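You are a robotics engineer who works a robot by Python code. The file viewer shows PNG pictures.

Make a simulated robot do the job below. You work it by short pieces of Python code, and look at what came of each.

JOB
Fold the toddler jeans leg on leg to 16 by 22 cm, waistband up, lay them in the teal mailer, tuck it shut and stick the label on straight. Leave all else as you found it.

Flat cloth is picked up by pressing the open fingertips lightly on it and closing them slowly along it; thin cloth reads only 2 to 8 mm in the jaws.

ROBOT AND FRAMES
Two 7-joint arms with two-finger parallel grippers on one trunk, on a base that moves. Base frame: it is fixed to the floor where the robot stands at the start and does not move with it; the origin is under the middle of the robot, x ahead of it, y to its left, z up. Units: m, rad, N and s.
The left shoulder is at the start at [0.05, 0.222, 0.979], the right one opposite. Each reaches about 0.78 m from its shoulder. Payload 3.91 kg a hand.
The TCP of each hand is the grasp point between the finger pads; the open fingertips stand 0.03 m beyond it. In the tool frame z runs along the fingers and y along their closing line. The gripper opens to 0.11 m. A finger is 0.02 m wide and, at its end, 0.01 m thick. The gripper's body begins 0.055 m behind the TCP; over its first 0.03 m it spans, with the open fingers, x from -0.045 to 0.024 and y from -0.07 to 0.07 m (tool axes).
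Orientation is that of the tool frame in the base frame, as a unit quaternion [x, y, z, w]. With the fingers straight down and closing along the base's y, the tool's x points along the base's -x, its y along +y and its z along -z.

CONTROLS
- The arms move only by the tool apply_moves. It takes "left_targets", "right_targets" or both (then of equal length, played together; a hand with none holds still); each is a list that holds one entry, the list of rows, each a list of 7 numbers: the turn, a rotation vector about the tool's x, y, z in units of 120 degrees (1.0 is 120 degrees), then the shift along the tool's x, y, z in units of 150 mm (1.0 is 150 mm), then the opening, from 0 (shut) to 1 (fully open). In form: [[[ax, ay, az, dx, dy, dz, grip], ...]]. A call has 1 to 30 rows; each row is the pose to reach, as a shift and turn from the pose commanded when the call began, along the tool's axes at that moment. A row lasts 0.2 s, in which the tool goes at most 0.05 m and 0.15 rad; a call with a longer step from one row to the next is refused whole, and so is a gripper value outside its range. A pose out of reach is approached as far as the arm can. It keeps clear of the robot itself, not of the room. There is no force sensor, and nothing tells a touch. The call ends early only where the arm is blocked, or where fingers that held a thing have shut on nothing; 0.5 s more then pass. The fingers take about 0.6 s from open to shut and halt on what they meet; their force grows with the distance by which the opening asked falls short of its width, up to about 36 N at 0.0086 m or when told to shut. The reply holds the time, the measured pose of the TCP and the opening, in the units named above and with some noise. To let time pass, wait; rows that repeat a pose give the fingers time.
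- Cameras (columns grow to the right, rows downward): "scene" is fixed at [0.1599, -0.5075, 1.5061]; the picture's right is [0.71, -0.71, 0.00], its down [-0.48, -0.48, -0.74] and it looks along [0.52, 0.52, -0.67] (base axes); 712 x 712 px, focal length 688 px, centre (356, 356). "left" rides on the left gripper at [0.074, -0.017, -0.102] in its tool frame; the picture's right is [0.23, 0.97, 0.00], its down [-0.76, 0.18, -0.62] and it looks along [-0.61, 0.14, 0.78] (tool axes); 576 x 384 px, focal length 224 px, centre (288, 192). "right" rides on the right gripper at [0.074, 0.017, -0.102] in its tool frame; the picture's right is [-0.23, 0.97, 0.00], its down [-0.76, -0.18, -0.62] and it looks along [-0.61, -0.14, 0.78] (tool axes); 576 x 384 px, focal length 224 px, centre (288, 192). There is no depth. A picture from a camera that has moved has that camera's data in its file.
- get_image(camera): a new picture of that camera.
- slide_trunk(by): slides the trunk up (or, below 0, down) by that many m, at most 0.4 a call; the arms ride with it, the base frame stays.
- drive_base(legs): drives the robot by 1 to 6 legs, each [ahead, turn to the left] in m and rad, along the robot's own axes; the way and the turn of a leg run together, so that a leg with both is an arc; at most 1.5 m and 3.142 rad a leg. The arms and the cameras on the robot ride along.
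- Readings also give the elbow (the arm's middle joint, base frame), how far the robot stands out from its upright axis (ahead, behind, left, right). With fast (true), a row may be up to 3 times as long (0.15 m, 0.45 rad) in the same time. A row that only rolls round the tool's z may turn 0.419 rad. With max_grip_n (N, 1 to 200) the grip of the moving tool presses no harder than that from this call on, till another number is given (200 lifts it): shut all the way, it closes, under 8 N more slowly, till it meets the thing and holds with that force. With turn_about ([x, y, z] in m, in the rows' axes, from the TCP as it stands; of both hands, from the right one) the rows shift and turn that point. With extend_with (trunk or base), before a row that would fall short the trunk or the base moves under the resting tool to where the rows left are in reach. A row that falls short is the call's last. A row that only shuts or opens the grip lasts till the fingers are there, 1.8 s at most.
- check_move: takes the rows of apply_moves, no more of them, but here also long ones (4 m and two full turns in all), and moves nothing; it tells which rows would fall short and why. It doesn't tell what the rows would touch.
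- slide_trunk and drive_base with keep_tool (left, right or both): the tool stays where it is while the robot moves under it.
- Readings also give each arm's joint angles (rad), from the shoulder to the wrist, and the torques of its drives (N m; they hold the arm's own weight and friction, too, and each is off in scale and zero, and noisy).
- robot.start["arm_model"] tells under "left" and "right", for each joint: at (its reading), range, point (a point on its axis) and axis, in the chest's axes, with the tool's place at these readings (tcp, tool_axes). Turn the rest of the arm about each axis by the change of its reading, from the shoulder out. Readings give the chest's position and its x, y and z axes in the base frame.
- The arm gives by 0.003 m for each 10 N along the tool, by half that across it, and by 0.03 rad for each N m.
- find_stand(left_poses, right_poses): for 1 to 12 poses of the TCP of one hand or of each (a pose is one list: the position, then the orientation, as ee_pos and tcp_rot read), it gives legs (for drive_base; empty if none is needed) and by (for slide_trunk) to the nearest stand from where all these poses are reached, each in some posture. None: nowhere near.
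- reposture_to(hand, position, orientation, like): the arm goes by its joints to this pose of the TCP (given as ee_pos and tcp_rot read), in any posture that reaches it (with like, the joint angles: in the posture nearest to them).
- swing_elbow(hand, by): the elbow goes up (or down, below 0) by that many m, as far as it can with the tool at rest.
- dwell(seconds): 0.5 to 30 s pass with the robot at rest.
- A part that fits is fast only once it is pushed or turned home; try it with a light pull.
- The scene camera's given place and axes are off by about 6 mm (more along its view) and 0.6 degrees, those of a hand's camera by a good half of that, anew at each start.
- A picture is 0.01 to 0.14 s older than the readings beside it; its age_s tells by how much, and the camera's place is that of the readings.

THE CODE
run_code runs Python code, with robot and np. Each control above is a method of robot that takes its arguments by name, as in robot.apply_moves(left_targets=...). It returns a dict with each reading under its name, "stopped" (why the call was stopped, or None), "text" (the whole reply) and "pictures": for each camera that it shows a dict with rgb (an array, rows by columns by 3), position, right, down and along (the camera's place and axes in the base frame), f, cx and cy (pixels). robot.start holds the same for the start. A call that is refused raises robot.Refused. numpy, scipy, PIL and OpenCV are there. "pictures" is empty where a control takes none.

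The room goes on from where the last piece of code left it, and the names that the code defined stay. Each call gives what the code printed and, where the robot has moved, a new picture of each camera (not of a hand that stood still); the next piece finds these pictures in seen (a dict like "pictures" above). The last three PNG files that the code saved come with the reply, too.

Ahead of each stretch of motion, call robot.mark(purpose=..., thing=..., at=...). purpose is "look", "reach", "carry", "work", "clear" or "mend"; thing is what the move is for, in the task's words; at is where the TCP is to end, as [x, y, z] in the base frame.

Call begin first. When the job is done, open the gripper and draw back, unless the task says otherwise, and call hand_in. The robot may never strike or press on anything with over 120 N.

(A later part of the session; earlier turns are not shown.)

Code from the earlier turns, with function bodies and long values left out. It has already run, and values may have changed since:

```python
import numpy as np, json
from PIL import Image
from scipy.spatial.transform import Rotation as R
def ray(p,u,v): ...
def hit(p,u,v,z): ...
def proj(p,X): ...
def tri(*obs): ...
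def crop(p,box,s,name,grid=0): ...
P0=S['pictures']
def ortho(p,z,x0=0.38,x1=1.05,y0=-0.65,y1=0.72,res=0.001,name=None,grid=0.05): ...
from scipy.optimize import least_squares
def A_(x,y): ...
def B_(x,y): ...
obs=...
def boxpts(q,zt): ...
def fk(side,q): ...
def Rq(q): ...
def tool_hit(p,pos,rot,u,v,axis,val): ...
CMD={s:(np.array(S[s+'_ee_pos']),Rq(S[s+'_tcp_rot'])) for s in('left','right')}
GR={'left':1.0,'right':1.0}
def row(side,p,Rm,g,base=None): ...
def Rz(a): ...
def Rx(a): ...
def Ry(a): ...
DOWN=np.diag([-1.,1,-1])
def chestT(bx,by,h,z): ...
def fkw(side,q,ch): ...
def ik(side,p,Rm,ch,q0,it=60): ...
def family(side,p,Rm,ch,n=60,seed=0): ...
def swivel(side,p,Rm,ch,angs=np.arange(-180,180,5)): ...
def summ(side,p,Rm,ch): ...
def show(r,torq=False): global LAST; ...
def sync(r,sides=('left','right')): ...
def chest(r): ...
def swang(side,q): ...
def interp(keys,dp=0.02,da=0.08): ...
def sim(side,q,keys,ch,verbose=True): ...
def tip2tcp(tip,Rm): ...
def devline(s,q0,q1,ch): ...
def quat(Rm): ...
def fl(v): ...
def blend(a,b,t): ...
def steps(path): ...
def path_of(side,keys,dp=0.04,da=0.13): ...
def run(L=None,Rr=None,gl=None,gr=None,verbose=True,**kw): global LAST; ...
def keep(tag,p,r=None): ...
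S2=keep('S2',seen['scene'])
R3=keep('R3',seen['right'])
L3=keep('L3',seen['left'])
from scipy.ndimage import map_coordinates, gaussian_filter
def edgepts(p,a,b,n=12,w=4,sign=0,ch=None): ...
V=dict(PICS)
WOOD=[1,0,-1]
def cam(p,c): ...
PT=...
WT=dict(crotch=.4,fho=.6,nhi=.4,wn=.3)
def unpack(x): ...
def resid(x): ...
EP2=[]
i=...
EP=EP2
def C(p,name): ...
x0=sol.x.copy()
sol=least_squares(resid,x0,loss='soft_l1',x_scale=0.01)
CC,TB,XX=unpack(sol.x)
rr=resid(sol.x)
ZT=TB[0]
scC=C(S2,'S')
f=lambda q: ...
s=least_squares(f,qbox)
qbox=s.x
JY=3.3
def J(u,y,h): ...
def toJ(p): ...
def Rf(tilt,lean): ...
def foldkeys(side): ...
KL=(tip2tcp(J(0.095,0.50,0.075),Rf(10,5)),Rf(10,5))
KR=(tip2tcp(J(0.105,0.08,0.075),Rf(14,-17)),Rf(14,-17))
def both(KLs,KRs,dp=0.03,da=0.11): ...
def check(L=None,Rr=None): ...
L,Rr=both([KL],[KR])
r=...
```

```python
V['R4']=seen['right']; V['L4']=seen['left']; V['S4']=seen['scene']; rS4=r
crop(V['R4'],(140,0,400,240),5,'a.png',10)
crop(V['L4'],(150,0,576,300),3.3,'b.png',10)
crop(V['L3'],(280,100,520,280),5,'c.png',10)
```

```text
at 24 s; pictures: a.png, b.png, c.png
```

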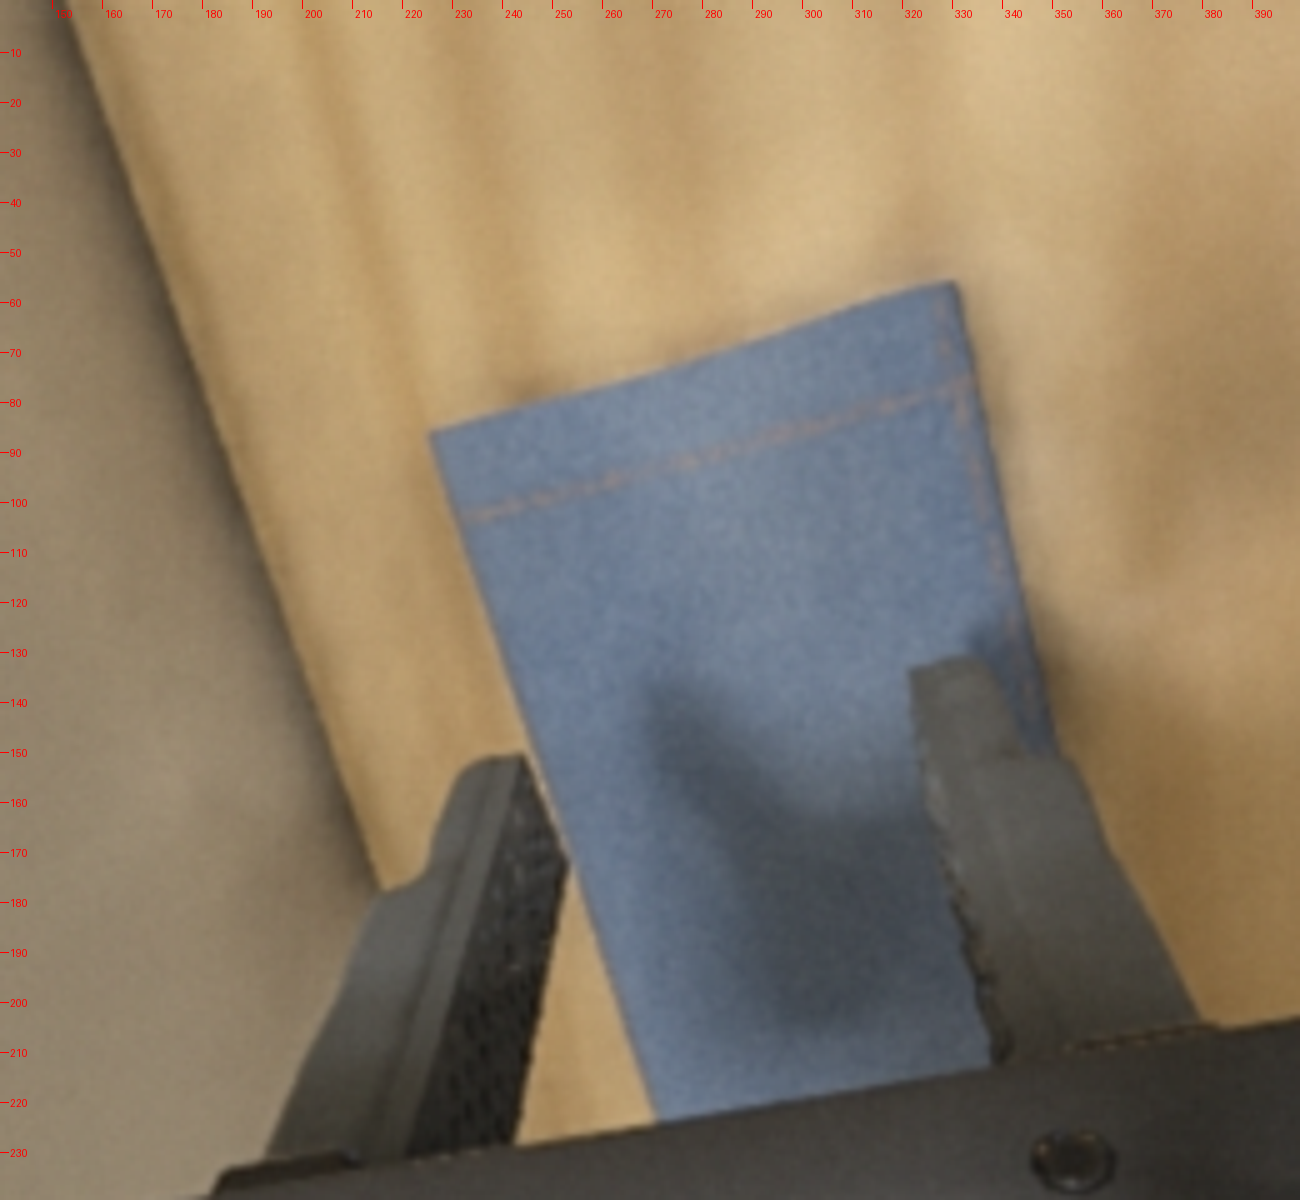

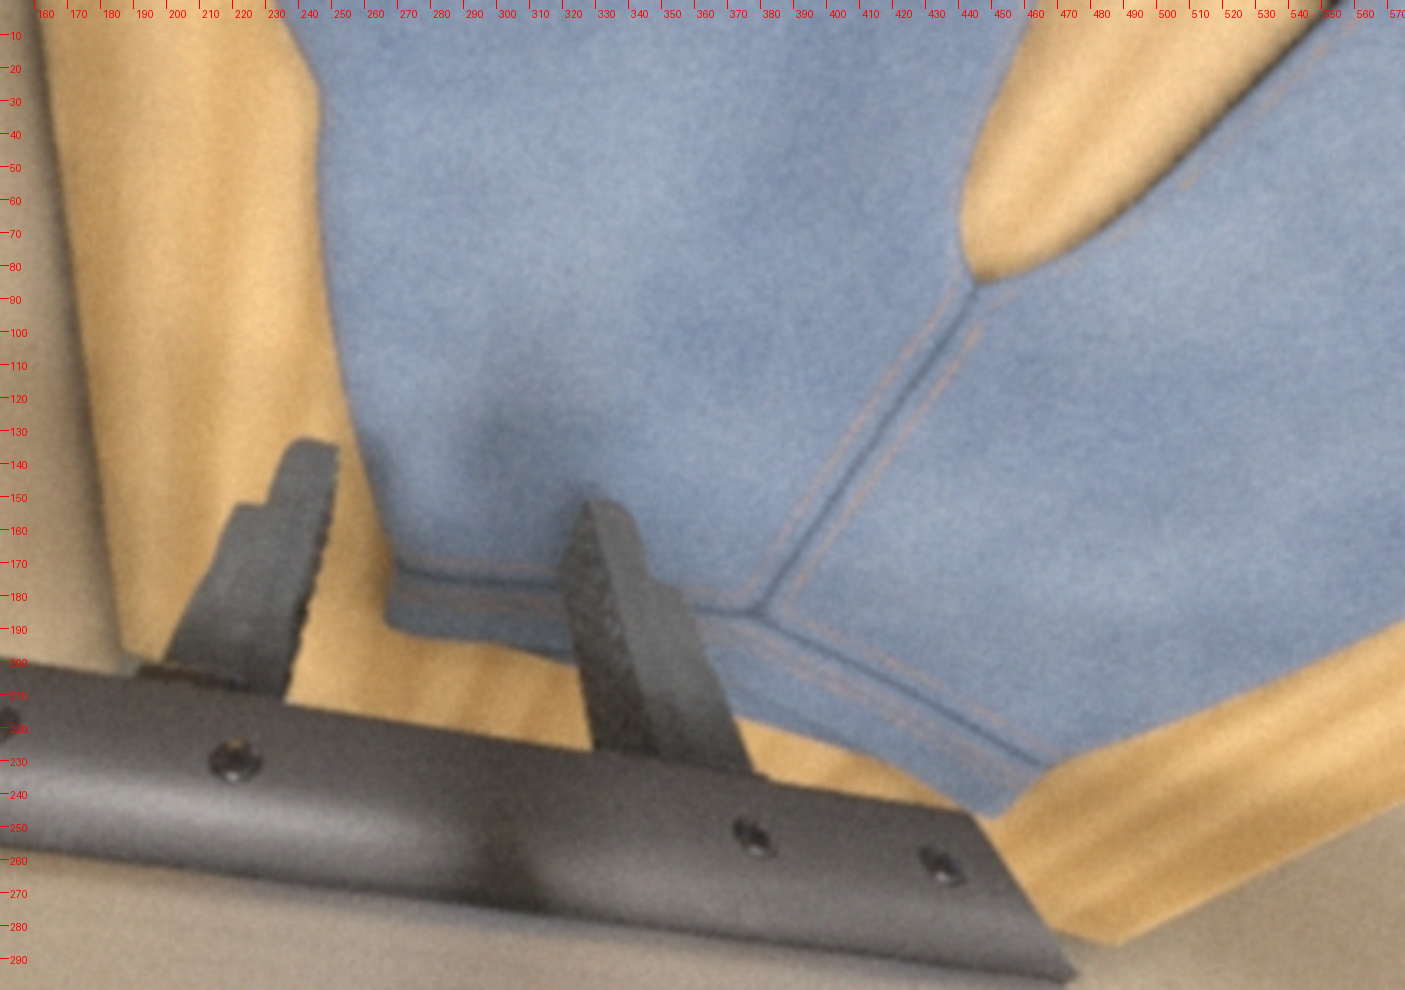

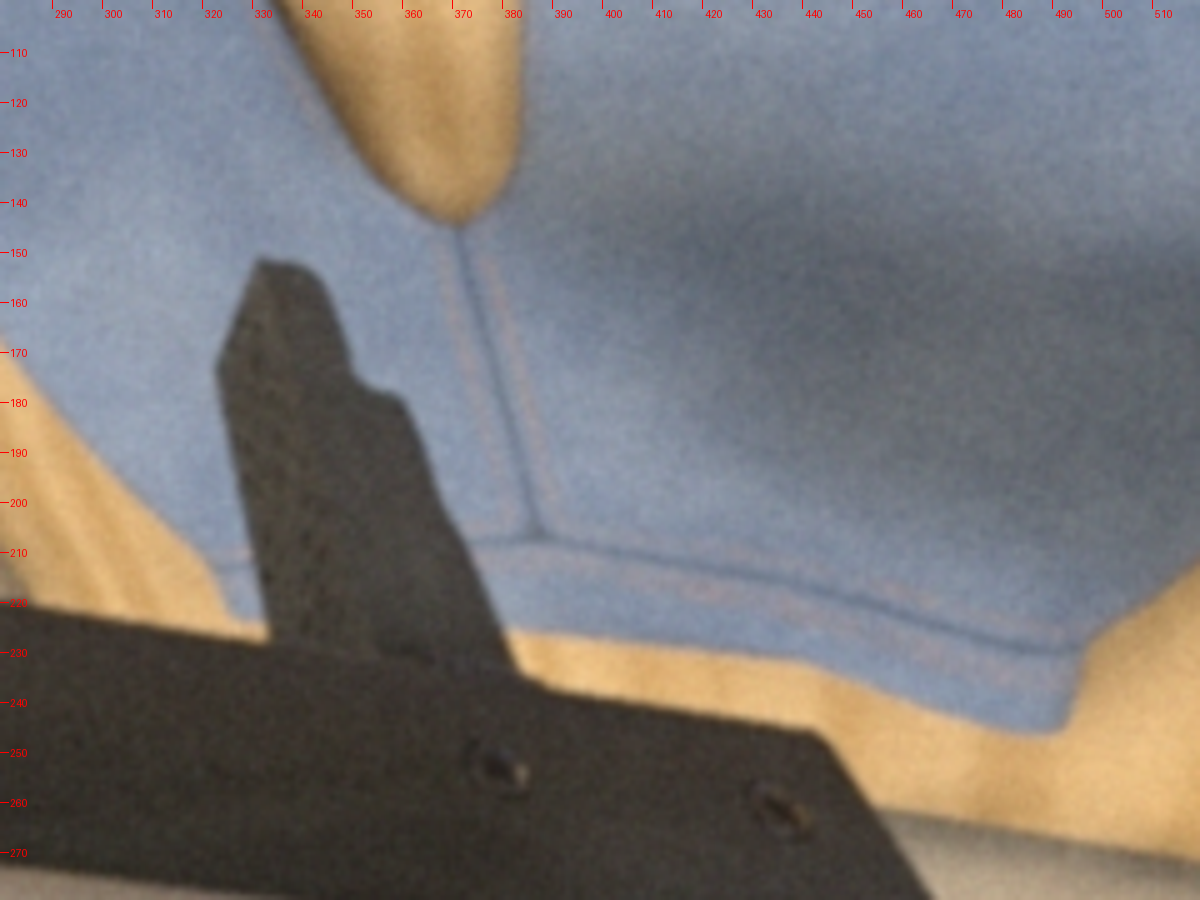

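```python
for v,l,a,b in (('R4','back',(155,3),(214,174)),('L4','back',(162,5),(185,190)),('L4','front',(494,284),(572,245))):
    EP.append((v,l,edgepts(V[v],a,b,n=8,w=3,ch=WOOD)))
PT['fho'].append(('R4',225.8,86.3)); PT['junc']=[('S2',156.3,232.3),('L3',387.3,206.8),('L4',379.5,185.8)]
PT['crotch']=[('S2',188.8,253.3),('L1',259.5,213),('L3',371.3,145),('L4',446,86)]
PT['wbn']=[('S2',97.5,250),('L3',496,229),('L4',468,233)]
PT['wbf']=[('S2',193.5,204),('L3',321.5,213),('L4',269.5,172)]
PT['tFL']=[('S0',16.7,261.7),('L0',547,139),('L4',488,287)]
PT['fhi']=[('R4',331,56),('L1',89,27),('R2',196,135)]
WT.update(wbn=.6,wbf=.6,tFL=.5,fhi=.3)
def blob(p,c,w=7):
    g=gaussian_filter(p['rgb'].astype(float).mean(2),0.8); x,y=map(int,c); sub=g[y-w:y+w+1,x-w-2:x+w+3]
    wt=np.clip(np.median(np.r_[sub[0],sub[-1]])*0.85-sub,0,None); Y,X=np.mgrid[y-w:y+w+1,x-w-2:x+w+3]
    return np.array([(X*wt).sum(),(Y*wt).sum()])/wt.sum()+.5
SCR={'L':np.array([blob(V['L4'],c) for c in((146,219),(221,231),(379,253),(435,262))]),'R':np.array([blob(V['R4'],c) for c in((130,266),(190,257),(354,232),(433,220))])}
print(SCR)
def nominal(k):
    sg=1 if k=='L' else -1
    p=P0['left' if k=='L' else 'right']; s_='left' if k=='L' else 'right'
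    al=np.array([-0.6074,0.1412*sg,0.7817]); rt=np.array([0.2264*sg,0.974,0]); dn=np.cross(al,rt)
    return dict(position=np.array([0.074,-0.0172*sg,-0.102]),right=rt,down=dn,along=al,f=223.5,cx=288,cy=192)
def resid2(x):
    a,b,zs,xs=x[-4:]; Cc=unpack(x[:-4])[0]; out=[resid(x[:-4]),[(xs-0.024)/0.001]]
    for k in 'LR':
        out.append(((proj(cam(nominal(k),Cc[k]),[[xs,-a,zs],[xs,-b,zs],[xs,b,zs],[xs,a,zs]])-SCR[k])/0.7).ravel())
    return np.concatenate(out)
x0=np.r_[sol.x[:23],np.concatenate([tri(*[(V[v],u,w) for v,u,w in o])[0] for o in PT.values()]),0.041,0.022,-0.062,0.024]
sol2=least_squares(resid2,x0,loss='soft_l1',x_scale=0.01)
CC,TB,XX=unpack(sol2.x[:-4]); print(CC,TB,sol2.x[-4:]); [print(k,v,np.round(toJ(v),3)) for k,v in XX.items()]; rr=resid2(sol2.x); print(np.sqrt((rr**2).mean()),rr[-17:].round(1))
cov=np.linalg.inv(sol2.jac.T@sol2.jac); print('sd',np.sqrt(np.diag(cov))[:23])
for k,g,pts in(('L',0.05,[(252.5,134.5),(327.5,151),(319.5,172)]),('R',0.05,[(244.5,150.5),(253.5,172),(321.5,133)])):
    for u,v in pts:
        o,d=ray(cam(nominal(k),CC[k]),u,v); print(k,o+d*(0.03-o[2])/d[2])
```

```text
{'L': array([[146.8918, 219.1515],
       [221.184 , 230.139 ],
       [377.7115, 252.753 ],
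       [434.3221, 261.1493]]), 'R': array([[131.3548, 265.5708],
       [190.0805, 256.5229],
       [355.1342, 232.3722],
       [432.8941, 219.5211]])}
{'S': array([-0.0005,  0.0069, -0.0035,  0.0066, -0.0034, -0.0138]), 'L': array([-0.0085, -0.0046,  0.0024,  0.0002,  0.0012, -0.0064]), 'R': array([-0.0071,  0.0039,  0.0004,  0.0011,  0.0012, -0.0029])} [0.7987 0.0605 0.4991 0.9459 0.6189] [ 0.0478  0.0262 -0.0618  0.0214]
FLb [ 0.5404 -0.0581  0.7996] [-0.188 -0.047]
FLt [ 0.5394 -0.0574  0.873 ] [-0.189 -0.047]
BLt [ 0.7388 -0.0461  0.8735] [ 0.011 -0.047]
crotch [0.6977 0.443  0.8019] [-0.002  0.443]
junc [0.6915 0.5437 0.8047] [-0.002  0.544]
fho [0.8887 0.0319 0.8145] [0.165 0.022]
nhi [0.6454 0.015  0.8107] [-0.079  0.02 ]
flap [0.7315 0.0063 0.9584] [0.007 0.006]
wn [0.5767 0.5815 0.8154] [-0.115  0.588]
wbn [0.5777 0.5584 0.8101] [-0.115  0.565]
wbf [0.805  0.576  0.8054] [0.113 0.569]
tFL [0.4619 0.6452 0.7994] [-0.226  0.658]
fhi [0.7964 0.0259 0.8056] [0.073 0.022]
0.6411284712307918 [-2.6 -0.1 -0.4  0.1 -0.4  0.7  0.4 -0.1  0.2  0.4 -0.3 -0.2  0.1 -1.
 -0.4  0.2  1.2]
sd [0.0024 0.0015 0.0015 0.002  0.0026 0.003  0.0021 0.0013 0.0011 0.0004
 0.0009 0.0009 0.0018 0.0019 0.0012 0.0005 0.0008 0.001  0.0007 0.0012
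 0.0006 0.0008 0.0009]
L [ 0.0101 -0.0267  0.03  ]
L [0.0096 0.0253 0.03  ]
L [-0.0083  0.0253  0.03  ]
R [ 0.0098 -0.0261  0.03  ]
R [-0.0082 -0.0258  0.03  ]
R [0.0105 0.0262 0.03  ]
at 24 s; pictures: none, as the robot has not moved
```

```python
TIP={'L':[(-1,0.05,252.5,134.5),(1,0.05,327.5,151),(-1,0.11,206.2,126),(1,0.11,370.5,159)],'R':[(-1,0.05,244.5,150.5),(1,0.05,321.5,133),(-1,0.11,140+383/6,60+597/6),(1,0.11,140+1372/6,60+383/6)]}
def resid3(x):
    dg,xt,zt_=x[-3:]; Cc=unpack(x[:-7])[0]; r_=resid2(x[:-3]); r_[-17]*=0.4
    out=[r_,[dg/0.001,(xt-0.01)/0.001,(zt_-0.03)/0.001]]
    for k in 'LR':
        for sg,g,u,v in TIP[k]: out.append((proj(cam(nominal(k),Cc[k]),[xt,sg*(g/2+dg),zt_])-[u,v])/0.7)
    return np.concatenate(out)
sol3=least_squares(resid3,np.r_[sol2.x,0,0.01,0.03],loss='soft_l1',x_scale=0.01)
CC,TB,XX=unpack(sol3.x[:-7]); print(CC,TB,sol3.x[-7:]); [print(k,v,np.round(toJ(v),3)) for k,v in XX.items()]; rr=resid3(sol3.x); print(np.sqrt((rr**2).mean()),rr[-19:].round(1))
ZT=TB[0]
ortho(C(V['L4'],'L'),ZT+0.009,x0=0.66,x1=0.95,y0=0.36,y1=0.68,res=0.0004,name='a.png',grid=0.02)
ortho(C(V['R4'],'R'),ZT+0.012,x0=0.74,x1=0.97,y0=-0.02,y1=0.2,res=0.0004,name='b.png',grid=0.02);
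```

```text
{'S': array([-0.0005,  0.0068, -0.0033,  0.0066, -0.0034, -0.0134]), 'L': array([-0.0084, -0.0045,  0.0026,  0.0001,  0.0012, -0.0062]), 'R': array([-0.0069,  0.0039,  0.0006,  0.0011,  0.0013, -0.0027])} [0.7987 0.0603 0.4992 0.9457 0.6189] [ 0.0478  0.0262 -0.0617  0.0213  0.0011  0.0098  0.0301]
FLb [ 0.5404 -0.058   0.7995] [-0.188 -0.047]
FLt [ 0.5395 -0.0573  0.873 ] [-0.189 -0.046]
BLt [ 0.7388 -0.046   0.8734] [ 0.011 -0.047]
crotch [0.6978 0.4431 0.8019] [-0.002  0.443]
junc [0.6915 0.5438 0.8047] [-0.002  0.544]
fho [0.8888 0.0319 0.8144] [0.165 0.022]
nhi [0.6454 0.0151 0.8105] [-0.079  0.02 ]
flap [0.7317 0.0064 0.9583] [0.007 0.006]
wn [0.5768 0.5815 0.8153] [-0.115  0.588]
wbn [0.5778 0.5584 0.8101] [-0.115  0.565]
wbf [0.8049 0.576  0.8055] [0.113 0.569]
tFL [0.4621 0.6453 0.7994] [-0.226  0.658]
fhi [0.7964 0.026  0.8055] [0.073 0.022]
0.6474835159756259 [ 1.1 -0.2  0.1  1.2  0.8  1.7 -0.2  0.5 -1.  -2.2  0.4 -0.  -0.1 -0.1
  1.4 -0.5 -0.5  0.9 -0.1]
at 24 s; pictures: a.png, b.png
```

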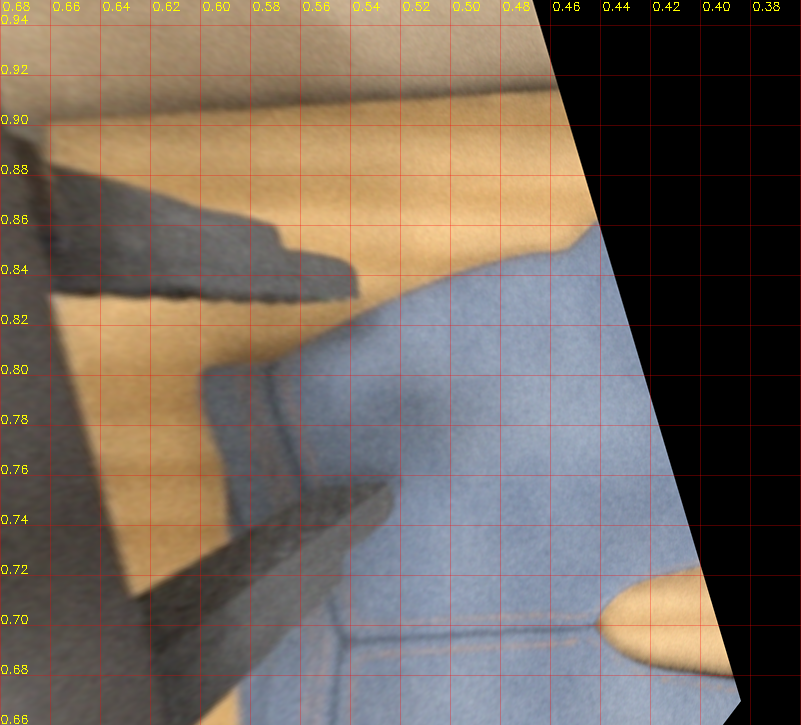

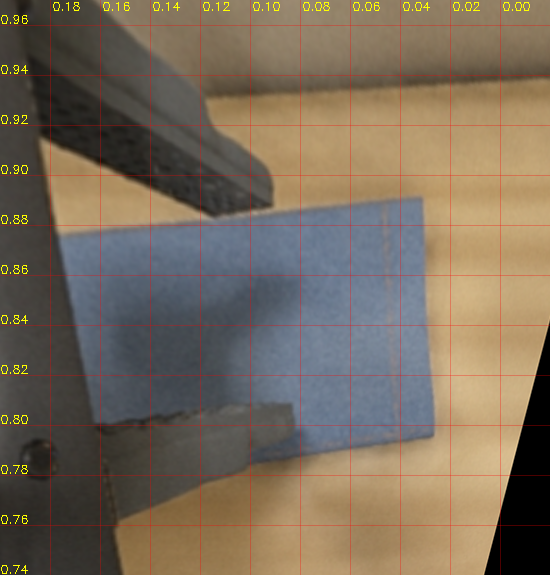

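```python
RL0=Rf(0,3); RR0=Rf(0,-17)
def low(Rm,g=0.0):
    # how far the lowest fingertip corner lies under the tip centre
    return abs(Rm[2,0])*0.0085+abs(Rm[2,1])*(g/2+0.008)
def at(xy,h,Rm,g=0.0): return (tip2tcp([xy[0],xy[1],ZT+h+low(Rm,g)],Rm),Rm)
pL=np.array([0.819,0.510]); pR=np.array([0.867,0.076])
L,Rr=both([at(pL-[0.004,0],0.03,RL0),at(pL,0.016,RL0)],[at(pR-[0.004,0],0.03,RR0),at(pR,0.016,RR0)],0.02,0.08)
for s_,P in(('left',L),('right',Rr)): sim(s_,r[s_+'_joint angles'],[CMD[s_],P[-1]],chest(r))
L+=[at(pL,h,RL0) for h in(0.010,0.005,0.003)]; Rr+=[at(pR,h,RR0) for h in(0.010,0.005,0.003)]
def err(r): 
    for s_ in('left','right'): print('  err',s_,((np.array(r[s_+'_ee_pos'])-CMD[s_][0])*1000).round(1),'mm',(R.from_matrix(Rq(r[s_+'_tcp_rot'])@CMD[s_][1].T).as_rotvec()).round(3),r[s_+'_joint torques'],'gap',r[s_+'_finger_gap'])
if check(L,Rr):
    r=run(L,Rr); err(r)
```

```text
[0.819 0.508 0.845] q [ 0.63  0.24 -0.1   1.16  0.2  -1.77  1.54] sw 12 elb [0.535 0.473 0.996] ely 0.473 0.479 
    [0.866 0.085 0.846] q [ 0.87 -0.06 -0.66  0.82  0.19 -1.73 -1.08] sw 34 elb [ 0.615 -0.007  1.04 ] ely -0.044 -0.007 
check: every row is in reach
t 26.0 stopped None base [0.3144, 0.165, 0.059] chest [0.3173, 0.1673, 1.2196] out [0.6, 0.29, 0.35, 0.29]
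  left [0.8187, 0.5082, 0.8331] [0.726, -0.687, -0.019, -0.018] gap 0.05 elb [0.533, 0.47, 0.995] q [0.618, 0.232, -0.091, 1.126, 0.192, -1.733, 1.538] 
  right [0.8664, 0.085, 0.8339] [0.72, -0.678, 0.108, 0.102] gap 0.0503 elb [0.615, -0.004, 1.04] q [0.867, -0.068, -0.661, 0.77, 0.187, -1.689, -1.086] 
  err left [-0.4 -0.2  1. ] mm [-0.    -0.    -0.002] [11.38, 2.43, 1.35, 4.21, -0.09, 0.04, 0.03] gap 0.05
  err right [-0.1  0.2  1. ] mm [-0.002  0.     0.002] [13.3, -2.26, 1.03, 4.1, -0.12, 0.07, 0.05] gap 0.0503
at 26 s; pictures: scene, right, left
```

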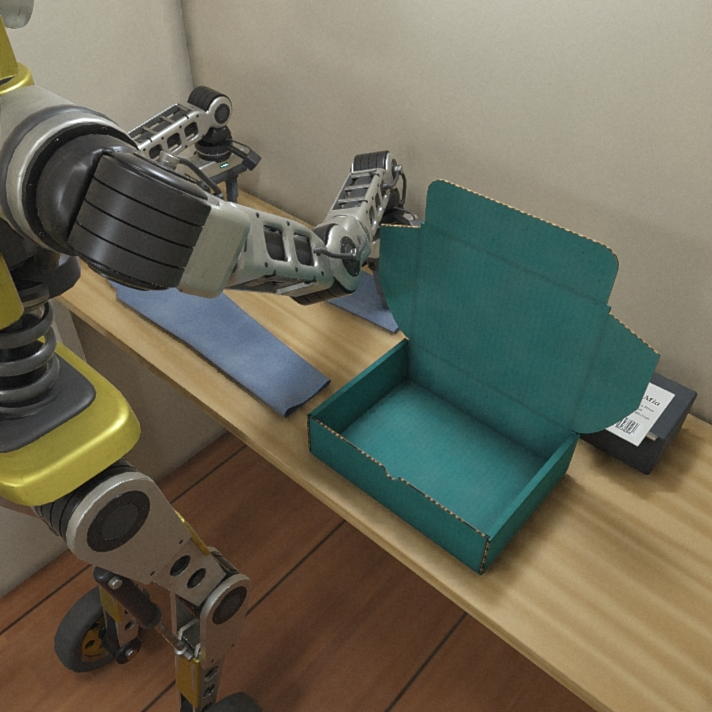

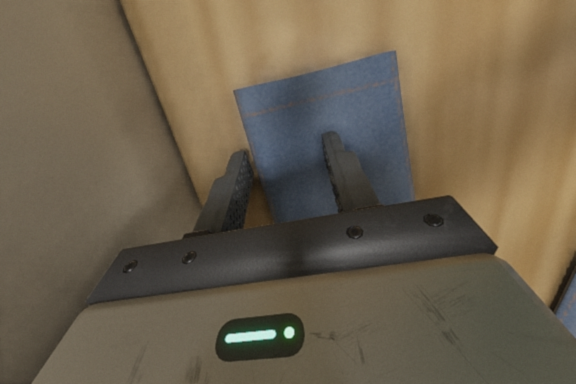

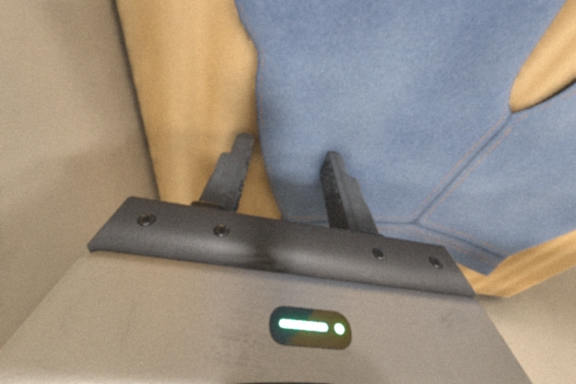

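```python
V['R5']=seen['right']; V['L5']=seen['left']
robot.mark(purpose='reach',thing='toddler jeans (far leg)',at=fl(at(pR,0,RR0)[0]))
r=run([at(pL,-0.0005,RL0)],[at(pR,-0.0005,RR0)],verbose=False); err(r)
```

```text
err left [-0.4 -0.2  4.1] mm [ 0.    -0.003 -0.002] [9.77, 2.45, 1.15, 3.04, 0.0, 0.07, 0.03] gap 0.0499
  err right [-0.1  0.2  4.2] mm [-0.002  0.     0.002] [11.05, -2.62, 0.59, 3.21, 0.2, 0.51, 0.13] gap 0.0503
at 27 s; pictures: scene
```

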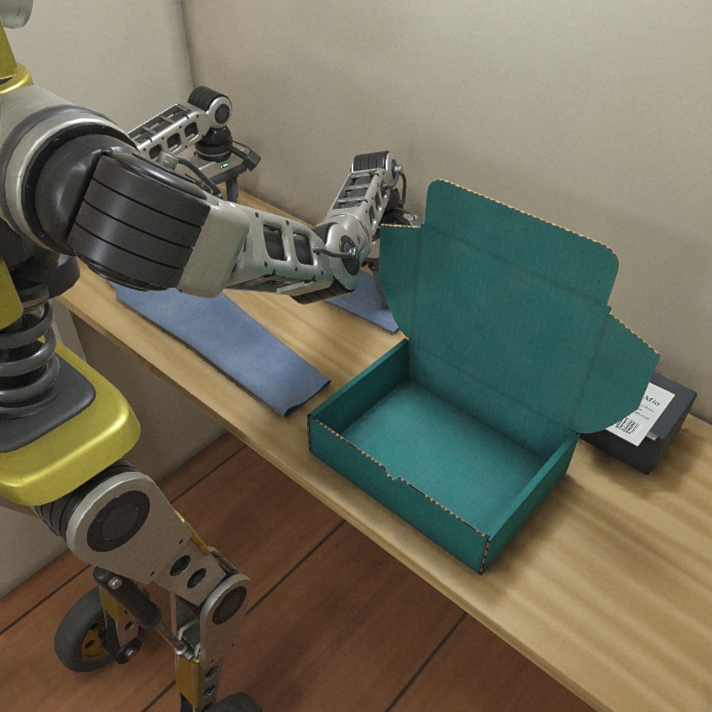

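```python
eu=np.array([np.cos(np.radians(JY)),np.sin(np.radians(JY))]); ev=np.array([-eu[1],eu[0]])
gs=list(np.arange(0.046,0.005,-0.004))+[0.0,0.0]
sh=[min(0.021,(0.05-g)/2) for g in gs]
L=[at(pL-eu*s_,0.0005,RL0) for s_ in sh]; Rr=[at(pR-eu*s_,0.0005,RR0) for s_ in sh]
robot.mark(purpose='work',thing='toddler jeans (pinch far leg)',at=fl(Rr[-1][0]))
r=run(L,Rr,gl=[g/0.11 for g in gs],gr=[g/0.11 for g in gs]); err(r)
def hc(name='a.png',box=(130,20,450,260),s=2.8,cams=('left','right')):
    ims=[]
    for c in cams:
        p=robot.get_image(camera=c)['pictures'][c]; V[c]=p
        im=Image.fromarray(p['rgb']).crop(box); ims.append(np.array(im.resize((int(im.width*s),int(im.height*s)),Image.BICUBIC)))
    Image.fromarray(np.hstack(ims)).save(name)
hc()
```

```text
t 34.2 stopped None base [0.3145, 0.1651, 0.059] chest [0.317, 0.1671, 1.2196] out [0.58, 0.29, 0.35, 0.29]
  left [0.7992, 0.5062, 0.8339] [0.726, -0.687, -0.015, -0.022] gap 0.0072 elb [0.514, 0.472, 0.981] q [0.536, 0.243, -0.075, 1.258, 0.197, -1.775, 1.548] 
  right [0.8465, 0.085, 0.8337] [0.721, -0.677, 0.108, 0.101] gap 0.0069 elb [0.601, -0.017, 1.021] q [0.787, -0.028, -0.67, 0.939, 0.18, -1.763, -1.058] 
  err left [ 1.1 -1.   4.3] mm [ 0.    -0.011 -0.003] [7.45, 2.96, 1.32, 2.38, -0.29, -0.21, 0.05] gap 0.0072
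  err right [1.  1.5 3.3] mm [-0.    -0.001  0.005] [10.72, -1.13, 0.95, 3.41, -0.12, -0.27, 0.06] gap 0.0069
at 34 s; pictures: scene, right, left, a.png
```

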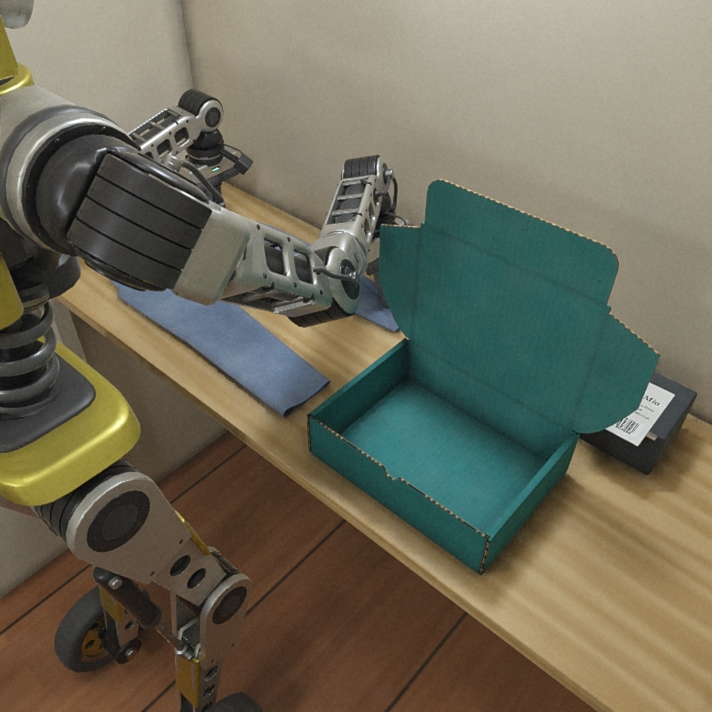

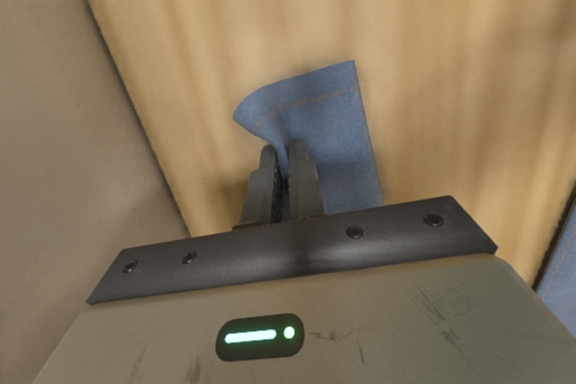

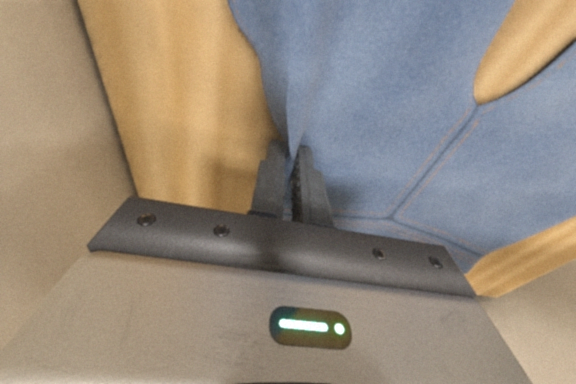

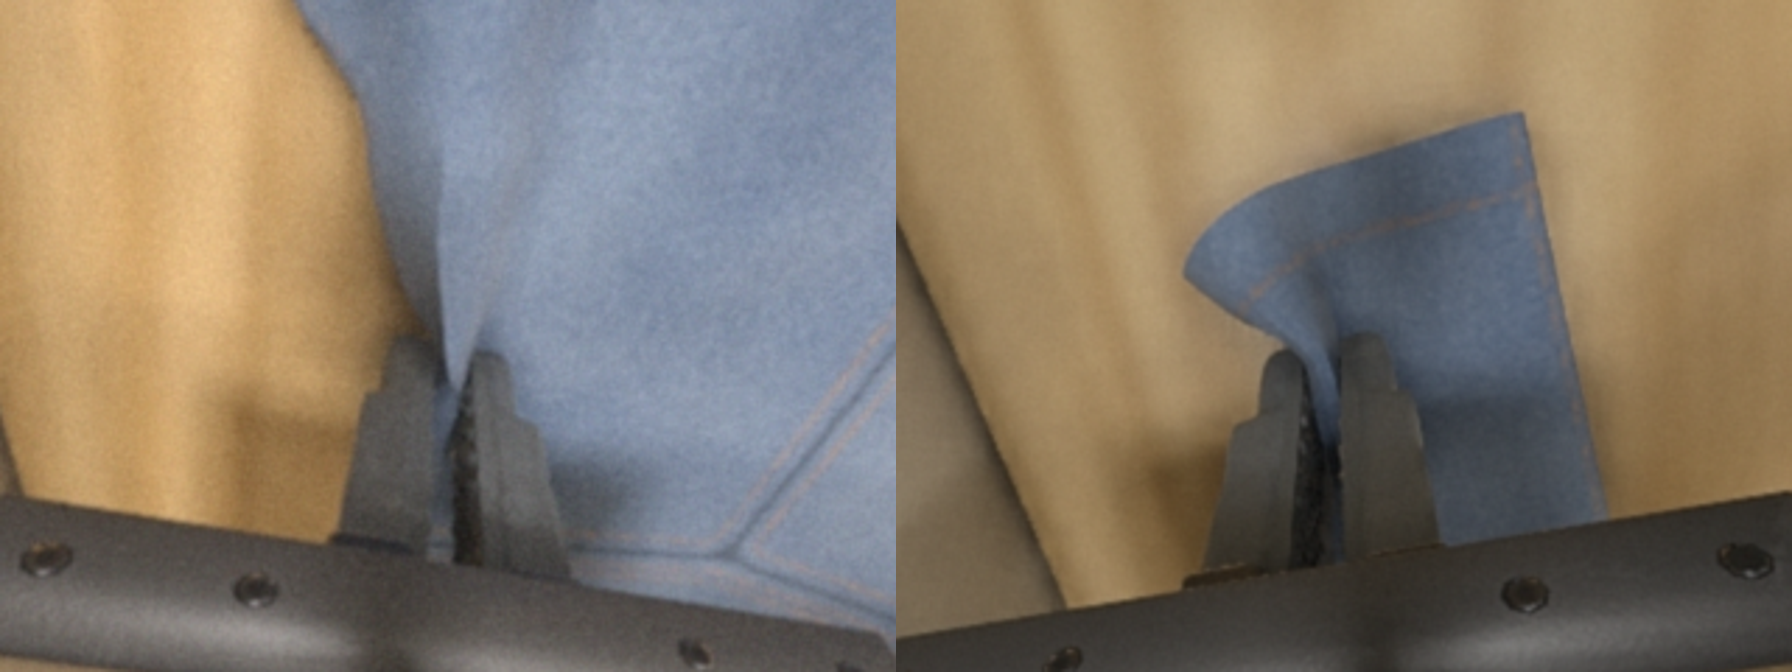

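```python
from scipy.interpolate import PchipInterpolator
def smooth(keys,n):
    K=np.array(keys,float); d=np.r_[0,np.cumsum(np.linalg.norm(np.diff(K[:,:2],axis=0),axis=1))]
    return PchipInterpolator(np.arange(len(K)),K)(np.linspace(0,len(K)-1,n+1)[1:])
def jp(u,h,tilt,lean,y): 
    Rm=Rf(tilt,lean); return (tip2tcp(J(u,y,h),Rm),Rm)
yL=0.504; yR=0.0675
kL=[(0.102,0.002,0,3),(0.096,0.025,7,3),(0.071,0.059,17,3),(0.036,0.081,26,3),(0,0.088,32,2),(-0.04,0.077,36,1),(-0.07,0.054,38,0),(-0.089,0.032,39,0),(-0.097,0.020,40,0)]
kR=[(0.126,0.003,0,-17),(0.118,0.028,7,-20),(0.089,0.066,17,-22),(0.045,0.09,26,-22),(0,0.095,32,-18),(-0.046,0.076,36,-12),(-0.078,0.051,38,-7),(-0.106,0.031,39,-4),(-0.121,0.020,40,-3)]
FL=[jp(*k,yL) for k in smooth(kL,24)]; FR=[jp(*k,yR) for k in smooth(kR,24)]
print(steps([CMD['left']]+FL),steps([CMD['right']]+FR))
for s_,P in(('left',FL),('right',FR)): 
    _,res=sim(s_,r[s_+'_joint angles'],[CMD[s_]]+P[2::3],chest(r))
# camera and forearm against the lid's left flap
def flapdist(X):
    F=np.array([[0.735,0.008,z] for z in np.arange(0.93,1.036,0.01)]+[[0.738,y,1.036+(0.008-y)*0.36] for y in np.arange(-0.055,0.008,0.01)])
    return np.linalg.norm(F[:,None]-X[None],axis=2).min()
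print('cam',min(flapdist((p+Rm@[0.081,0.019,-0.111])[None]) for q,pts,p,Rm in res),'forearm',min(flapdist(np.linspace(pts[3],pts[5],15)) for q,pts,p,Rm in res))
check(FL,FR)
```

```text
(np.float64(0.016233545799835186), 0.06113955813373092) (np.float64(0.018604141332748528), 0.06265611309956436)
    [0.788 0.508 0.853] q [ 0.43  0.26 -0.04  1.47  0.21 -1.78  1.56] sw 12 elb [0.488 0.477 0.967] ely 0.473 0.477 
    [0.758 0.506 0.886] q [ 0.26  0.28  0.03  1.8   0.23 -1.77  1.59] sw 11 elb [0.441 0.48  0.949] ely 0.478 0.480 
    [0.719 0.504 0.907] q [ 0.06  0.28  0.11  2.08  0.25 -1.7   1.6 ] sw 10 elb [0.385 0.478 0.936] ely 0.478 0.480 
    [0.68  0.502 0.912] q [-0.14  0.26  0.2   2.26  0.3  -1.58  1.58] sw 8 elb [0.328 0.471 0.933] ely 0.471 0.477 
    [0.639 0.5   0.9  ] q [-0.37  0.21  0.28  2.36  0.34 -1.4   1.53] sw 5 elb [0.263 0.455 0.942] ely 0.455 0.468 
    [0.608 0.499 0.876] q [-0.54  0.17  0.32  2.37  0.39 -1.21  1.46] sw 1 elb [0.215 0.439 0.96 ] ely 0.439 0.451 
    [0.588 0.498 0.854] q [-0.65  0.13  0.33  2.34  0.41 -1.06  1.41] sw -1 elb [0.189 0.427 0.973] ely 0.427 0.435 
    [0.58  0.497 0.842] q [-0.69  0.11  0.32  2.31  0.42 -0.97  1.37] sw -2 elb [0.178 0.422 0.98 ] ely 0.422 0.424 
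    [0.835 0.084 0.855] q [ 0.71  0.02 -0.72  1.18  0.1  -1.84 -0.97] sw 37 elb [ 0.586 -0.033  1.004] ely -0.033 -0.022 
    [0.801 0.083 0.891] q [ 0.6   0.11 -0.78  1.55 -0.   -1.95 -0.87] sw 39 elb [ 0.562 -0.058  0.983] ely -0.058 -0.039 
    [0.753 0.081 0.914] q [ 0.36  0.05 -0.69  1.86 -0.35 -1.99 -0.98] sw 29 elb [ 0.499 -0.046  0.946] ely -0.066 -0.036 
    [0.706 0.076 0.918] q [ 0.2   0.14 -0.76  2.1  -0.4  -1.95 -0.91] sw 33 elb [ 0.455 -0.073  0.932] ely -0.073 -0.052 
    [0.658 0.07  0.898] q [ 0.    0.26 -0.81  2.27 -0.44 -1.8  -0.81] sw 39 elb [ 0.399 -0.114  0.928] ely -0.114 -0.080 
    [0.625 0.066 0.873] q [-0.15  0.39 -0.84  2.32 -0.46 -1.61 -0.7 ] sw 46 elb [ 0.359 -0.151  0.939] ely -0.151 -0.121 
    [0.597 0.062 0.853] q [-0.26  0.47 -0.88  2.33 -0.51 -1.47 -0.6 ] sw 51 elb [ 0.332 -0.177  0.953] ely -0.177 -0.158 
    [0.581 0.061 0.842] q [-0.31  0.51 -0.9   2.32 -0.57 -1.4  -0.54] sw 54 elb [ 0.319 -0.188  0.961] ely -0.188 -0.182 
cam 0.03825655231361684 forearm 0.054633028437970306
check: every row is in reach
at 34 s; pictures: scene
```

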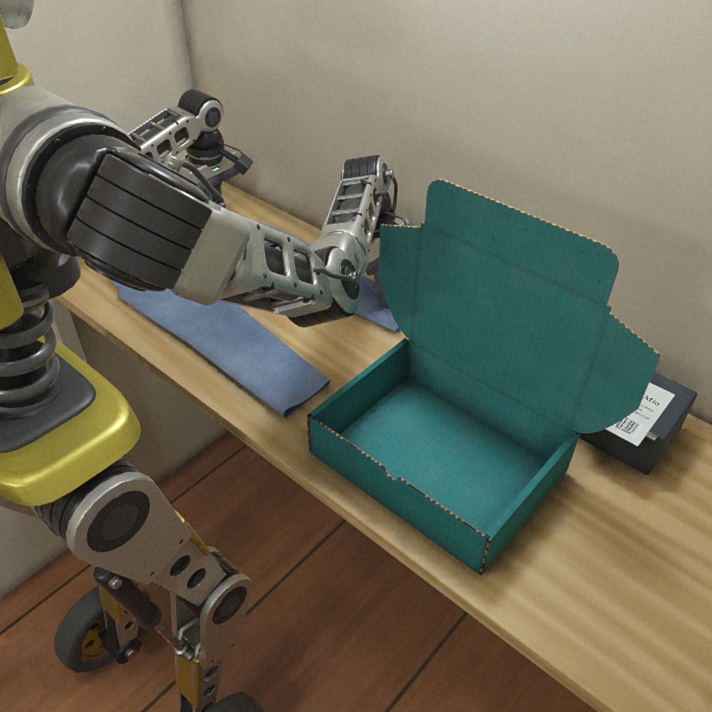

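```python
kR=[(0.126,0.003,0,-17),(0.118,0.028,9,-20),(0.089,0.066,22,-22),(0.045,0.09,32,-22),(0,0.095,36,-18),(-0.046,0.076,38,-12),(-0.078,0.051,39,-7),(-0.106,0.031,40,-4),(-0.121,0.020,40,-3)]
FR=[jp(*k,yR) for k in smooth(kR,24)]
_,res=sim('right',r['right_joint angles'],[CMD['right']]+FR[2::3],chest(r))
print('cam',min(flapdist((p+Rm@[0.081,0.019,-0.111])[None]) for q,pts,p,Rm in res),'elbow-box',min(np.linalg.norm(pts[3]-[0.54,-0.057,0.873]) for q,pts,p,Rm in res))
robot.mark(purpose='work',thing='toddler jeans (fold leg on leg)',at=fl(FR[-1][0]))
if check(FL,FR):
    r=run(FL[:15],FR[:15]); err(r)
```

```text
[0.834 0.084 0.855] q [ 0.69  0.04 -0.72  1.22  0.09 -1.83 -0.95] sw 37 elb [ 0.582 -0.037  1.   ] ely -0.037 -0.022 
    [0.799 0.083 0.89 ] q [ 0.57  0.13 -0.8   1.61 -0.06 -1.91 -0.82] sw 41 elb [ 0.553 -0.065  0.977] ely -0.065 -0.042 
    [0.751 0.08  0.912] q [ 0.45  0.21 -0.89  1.9  -0.2  -1.97 -0.72] sw 45 elb [ 0.523 -0.09   0.96 ] ely -0.090 -0.070 
    [0.704 0.076 0.917] q [ 0.33  0.3  -0.95  2.12 -0.27 -1.97 -0.66] sw 49 elb [ 0.49  -0.116  0.95 ] ely -0.116 -0.095 
    [0.657 0.07  0.898] q [ 0.18  0.41 -1.01  2.27 -0.32 -1.85 -0.56] sw 55 elb [ 0.447 -0.152  0.947] ely -0.152 -0.122 
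    [0.625 0.066 0.873] q [ 0.06  0.53 -1.06  2.32 -0.37 -1.69 -0.47] sw 61 elb [ 0.414 -0.184  0.955] ely -0.184 -0.159 
    [0.596 0.062 0.853] q [-0.03  0.61 -1.11  2.33 -0.45 -1.57 -0.37] sw 66 elb [ 0.39  -0.206  0.964] ely -0.206 -0.190 
    [0.581 0.061 0.842] q [-0.08  0.63 -1.14  2.32 -0.5  -1.52 -0.33] sw 68 elb [ 0.38  -0.213  0.969] ely -0.213 -0.210 
cam 0.03803846948578463 elbow-box 0.09478315401277165
check: every row is in reach
t 37.8 stopped None base [0.3145, 0.1651, 0.059] chest [0.3179, 0.1675, 1.22] out [0.37, 0.29, 0.36, 0.4]
  left [0.6388, 0.5, 0.9003] [0.694, -0.652, 0.205, -0.228] gap 0.0065 elb [0.2631, 0.461, 0.944] q [-0.37, 0.234, 0.274, 2.363, 0.347, -1.405, 1.548] 
  right [0.6567, 0.0703, 0.8985] [-0.662, 0.669, -0.292, 0.17] gap 0.0069 elb [0.446, -0.153, 0.947] q [0.173, 0.419, -1.005, 2.279, -0.318, -1.848, -0.564] 
  err left [ 0.2 -0.2  0.3] mm [-0.002  0.005 -0.001] [2.61, 4.02, 2.33, 4.76, -0.35, 0.52, 0.14] gap 0.0065
  err right [-0.3  0.3  0.7] mm [0.005 0.    0.006] [4.81, 0.44, 1.65, 5.0, -0.66, 0.06, 0.03] gap 0.0069
at 38 s; pictures: scene, right, left
```

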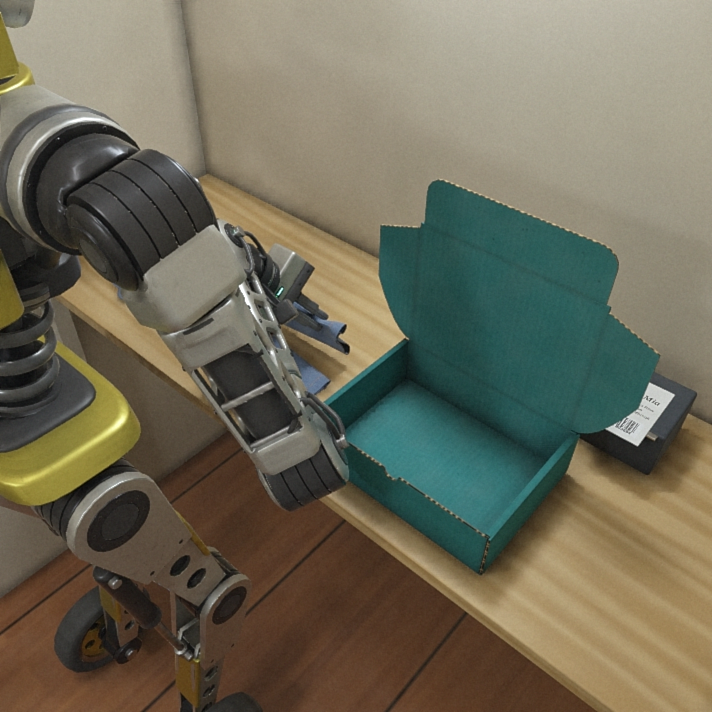

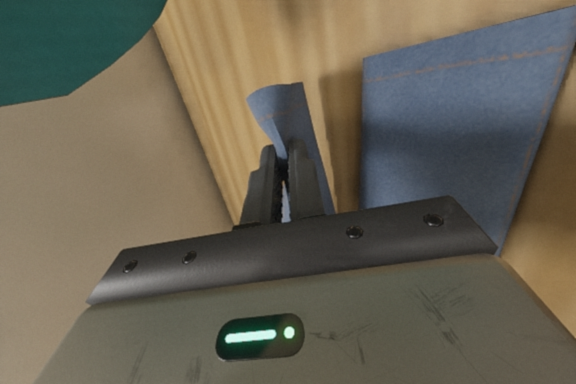

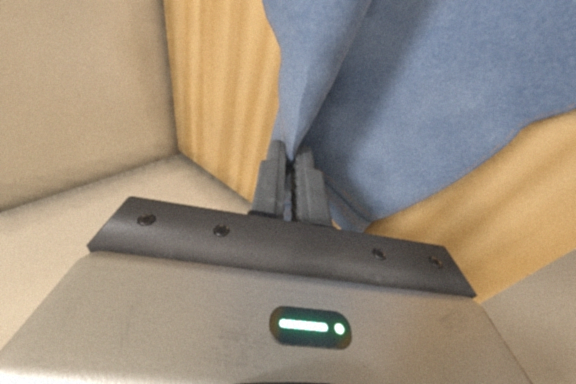

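```python
hc(box=(180,0,576,260),s=2.3)
crop(seen['scene'],(240,230,400,420),6,'b.png',20)
pl=C(V['left'],'L'); pr=C(V['right'],'R')
print('near hem inner',toJ(hit(pr,363,57,ZT+0.01)),'outer',toJ(hit(pr,574,8,ZT+0.01)))
print('hip notch',toJ(hit(pl,522,129,ZT+0.008)),'waistband near',toJ(hit(pl,371,221,ZT+0.008)))
print(tri((pr,303,82),(C(seen['scene'],'S'),348,353)),tri((pr,247,98),(C(seen['scene'],'S'),347,324)))
```

```text
near hem inner (np.float64(-0.07602792404794845), np.float64(0.020759076105432202)) outer (np.float64(-0.16834458748986147), np.float64(0.022799836384127636))
hip notch (np.float64(-0.1509818469553148), np.float64(0.4493346363966657)) waistband near (np.float64(-0.11025174258791136), np.float64(0.5661365141195391))
(array([0.6916, 0.0253, 0.8261]), [0.002356403055417259, 0.002356403055417371]) (array([0.6917, 0.0257, 0.883 ]), [0.0011986275612853974, 0.0011986275612854579])
at 39 s; pictures: a.png, b.png
```

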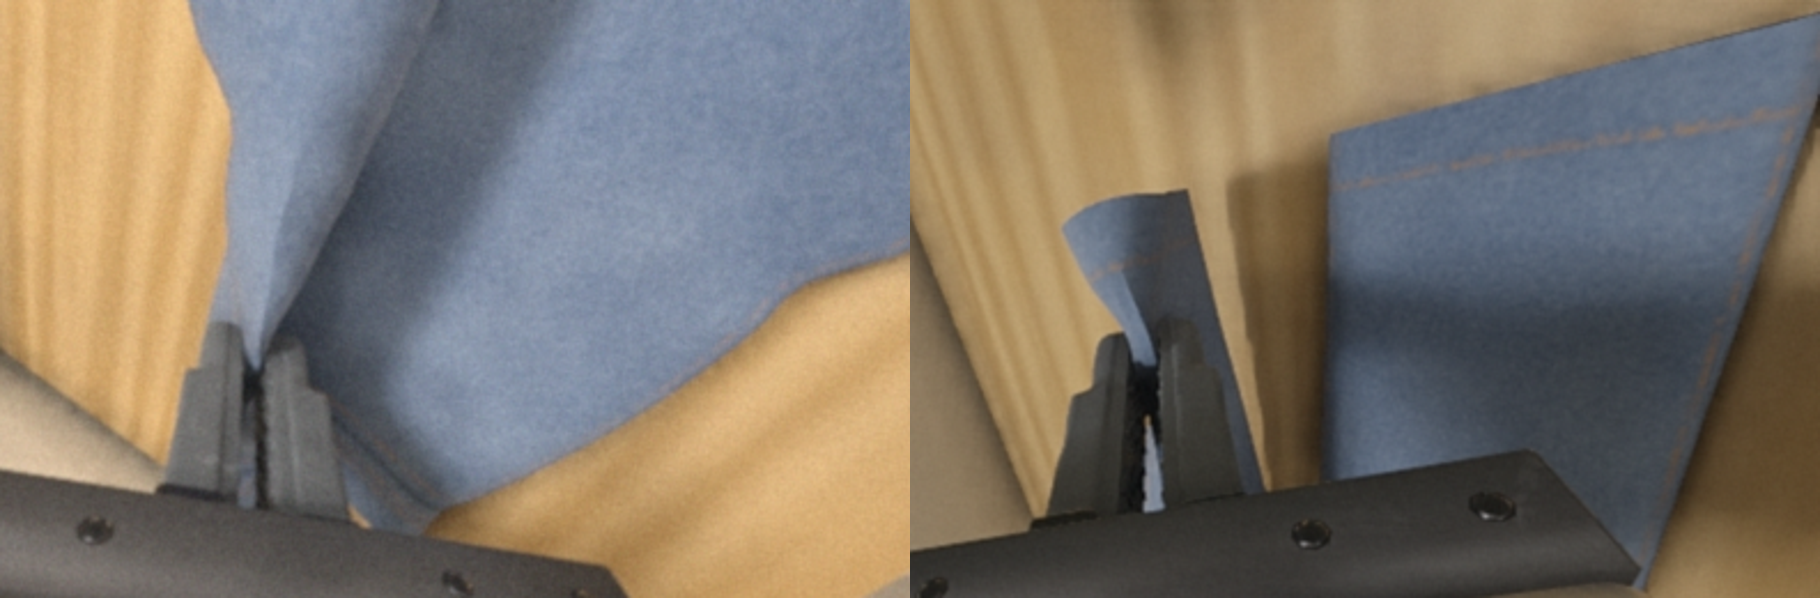

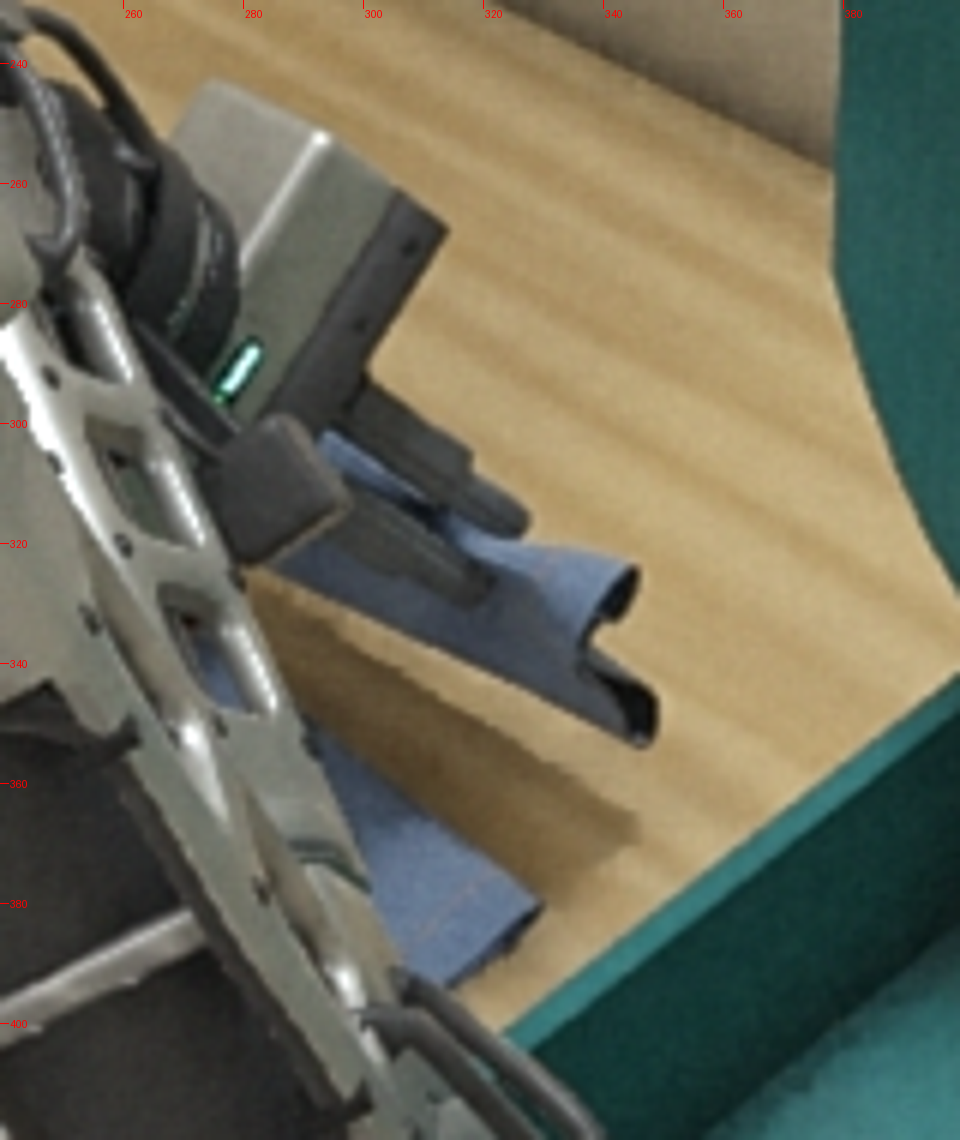

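```python
kL2=[(-0.04,0.077,36,1),(-0.07,0.056,38,0),(-0.089,0.034,39,0),(-0.097,0.020,40,0)]
kR2=[(-0.046,0.076,38,-12),(-0.079,0.061,39,-7),(-0.106,0.040,40,-4),(-0.121,0.022,40,-3)]
L=[jp(*k,yL) for k in smooth(kL2,9)]; Rr=[jp(*k,yR) for k in smooth(kR2,9)]
if check(L,Rr):
    r=run(L,Rr); err(r)
```

```text
check: right hand would fall short: row 9 (row 9: the arm would meet the robot's body; short by 0.005 m and 0.0 rad; the last pose is in reach with the trunk moved by -0.4 m; with extend_with the robot looks for a place from which the rows are in reach)
at 39 s; pictures: scene
```

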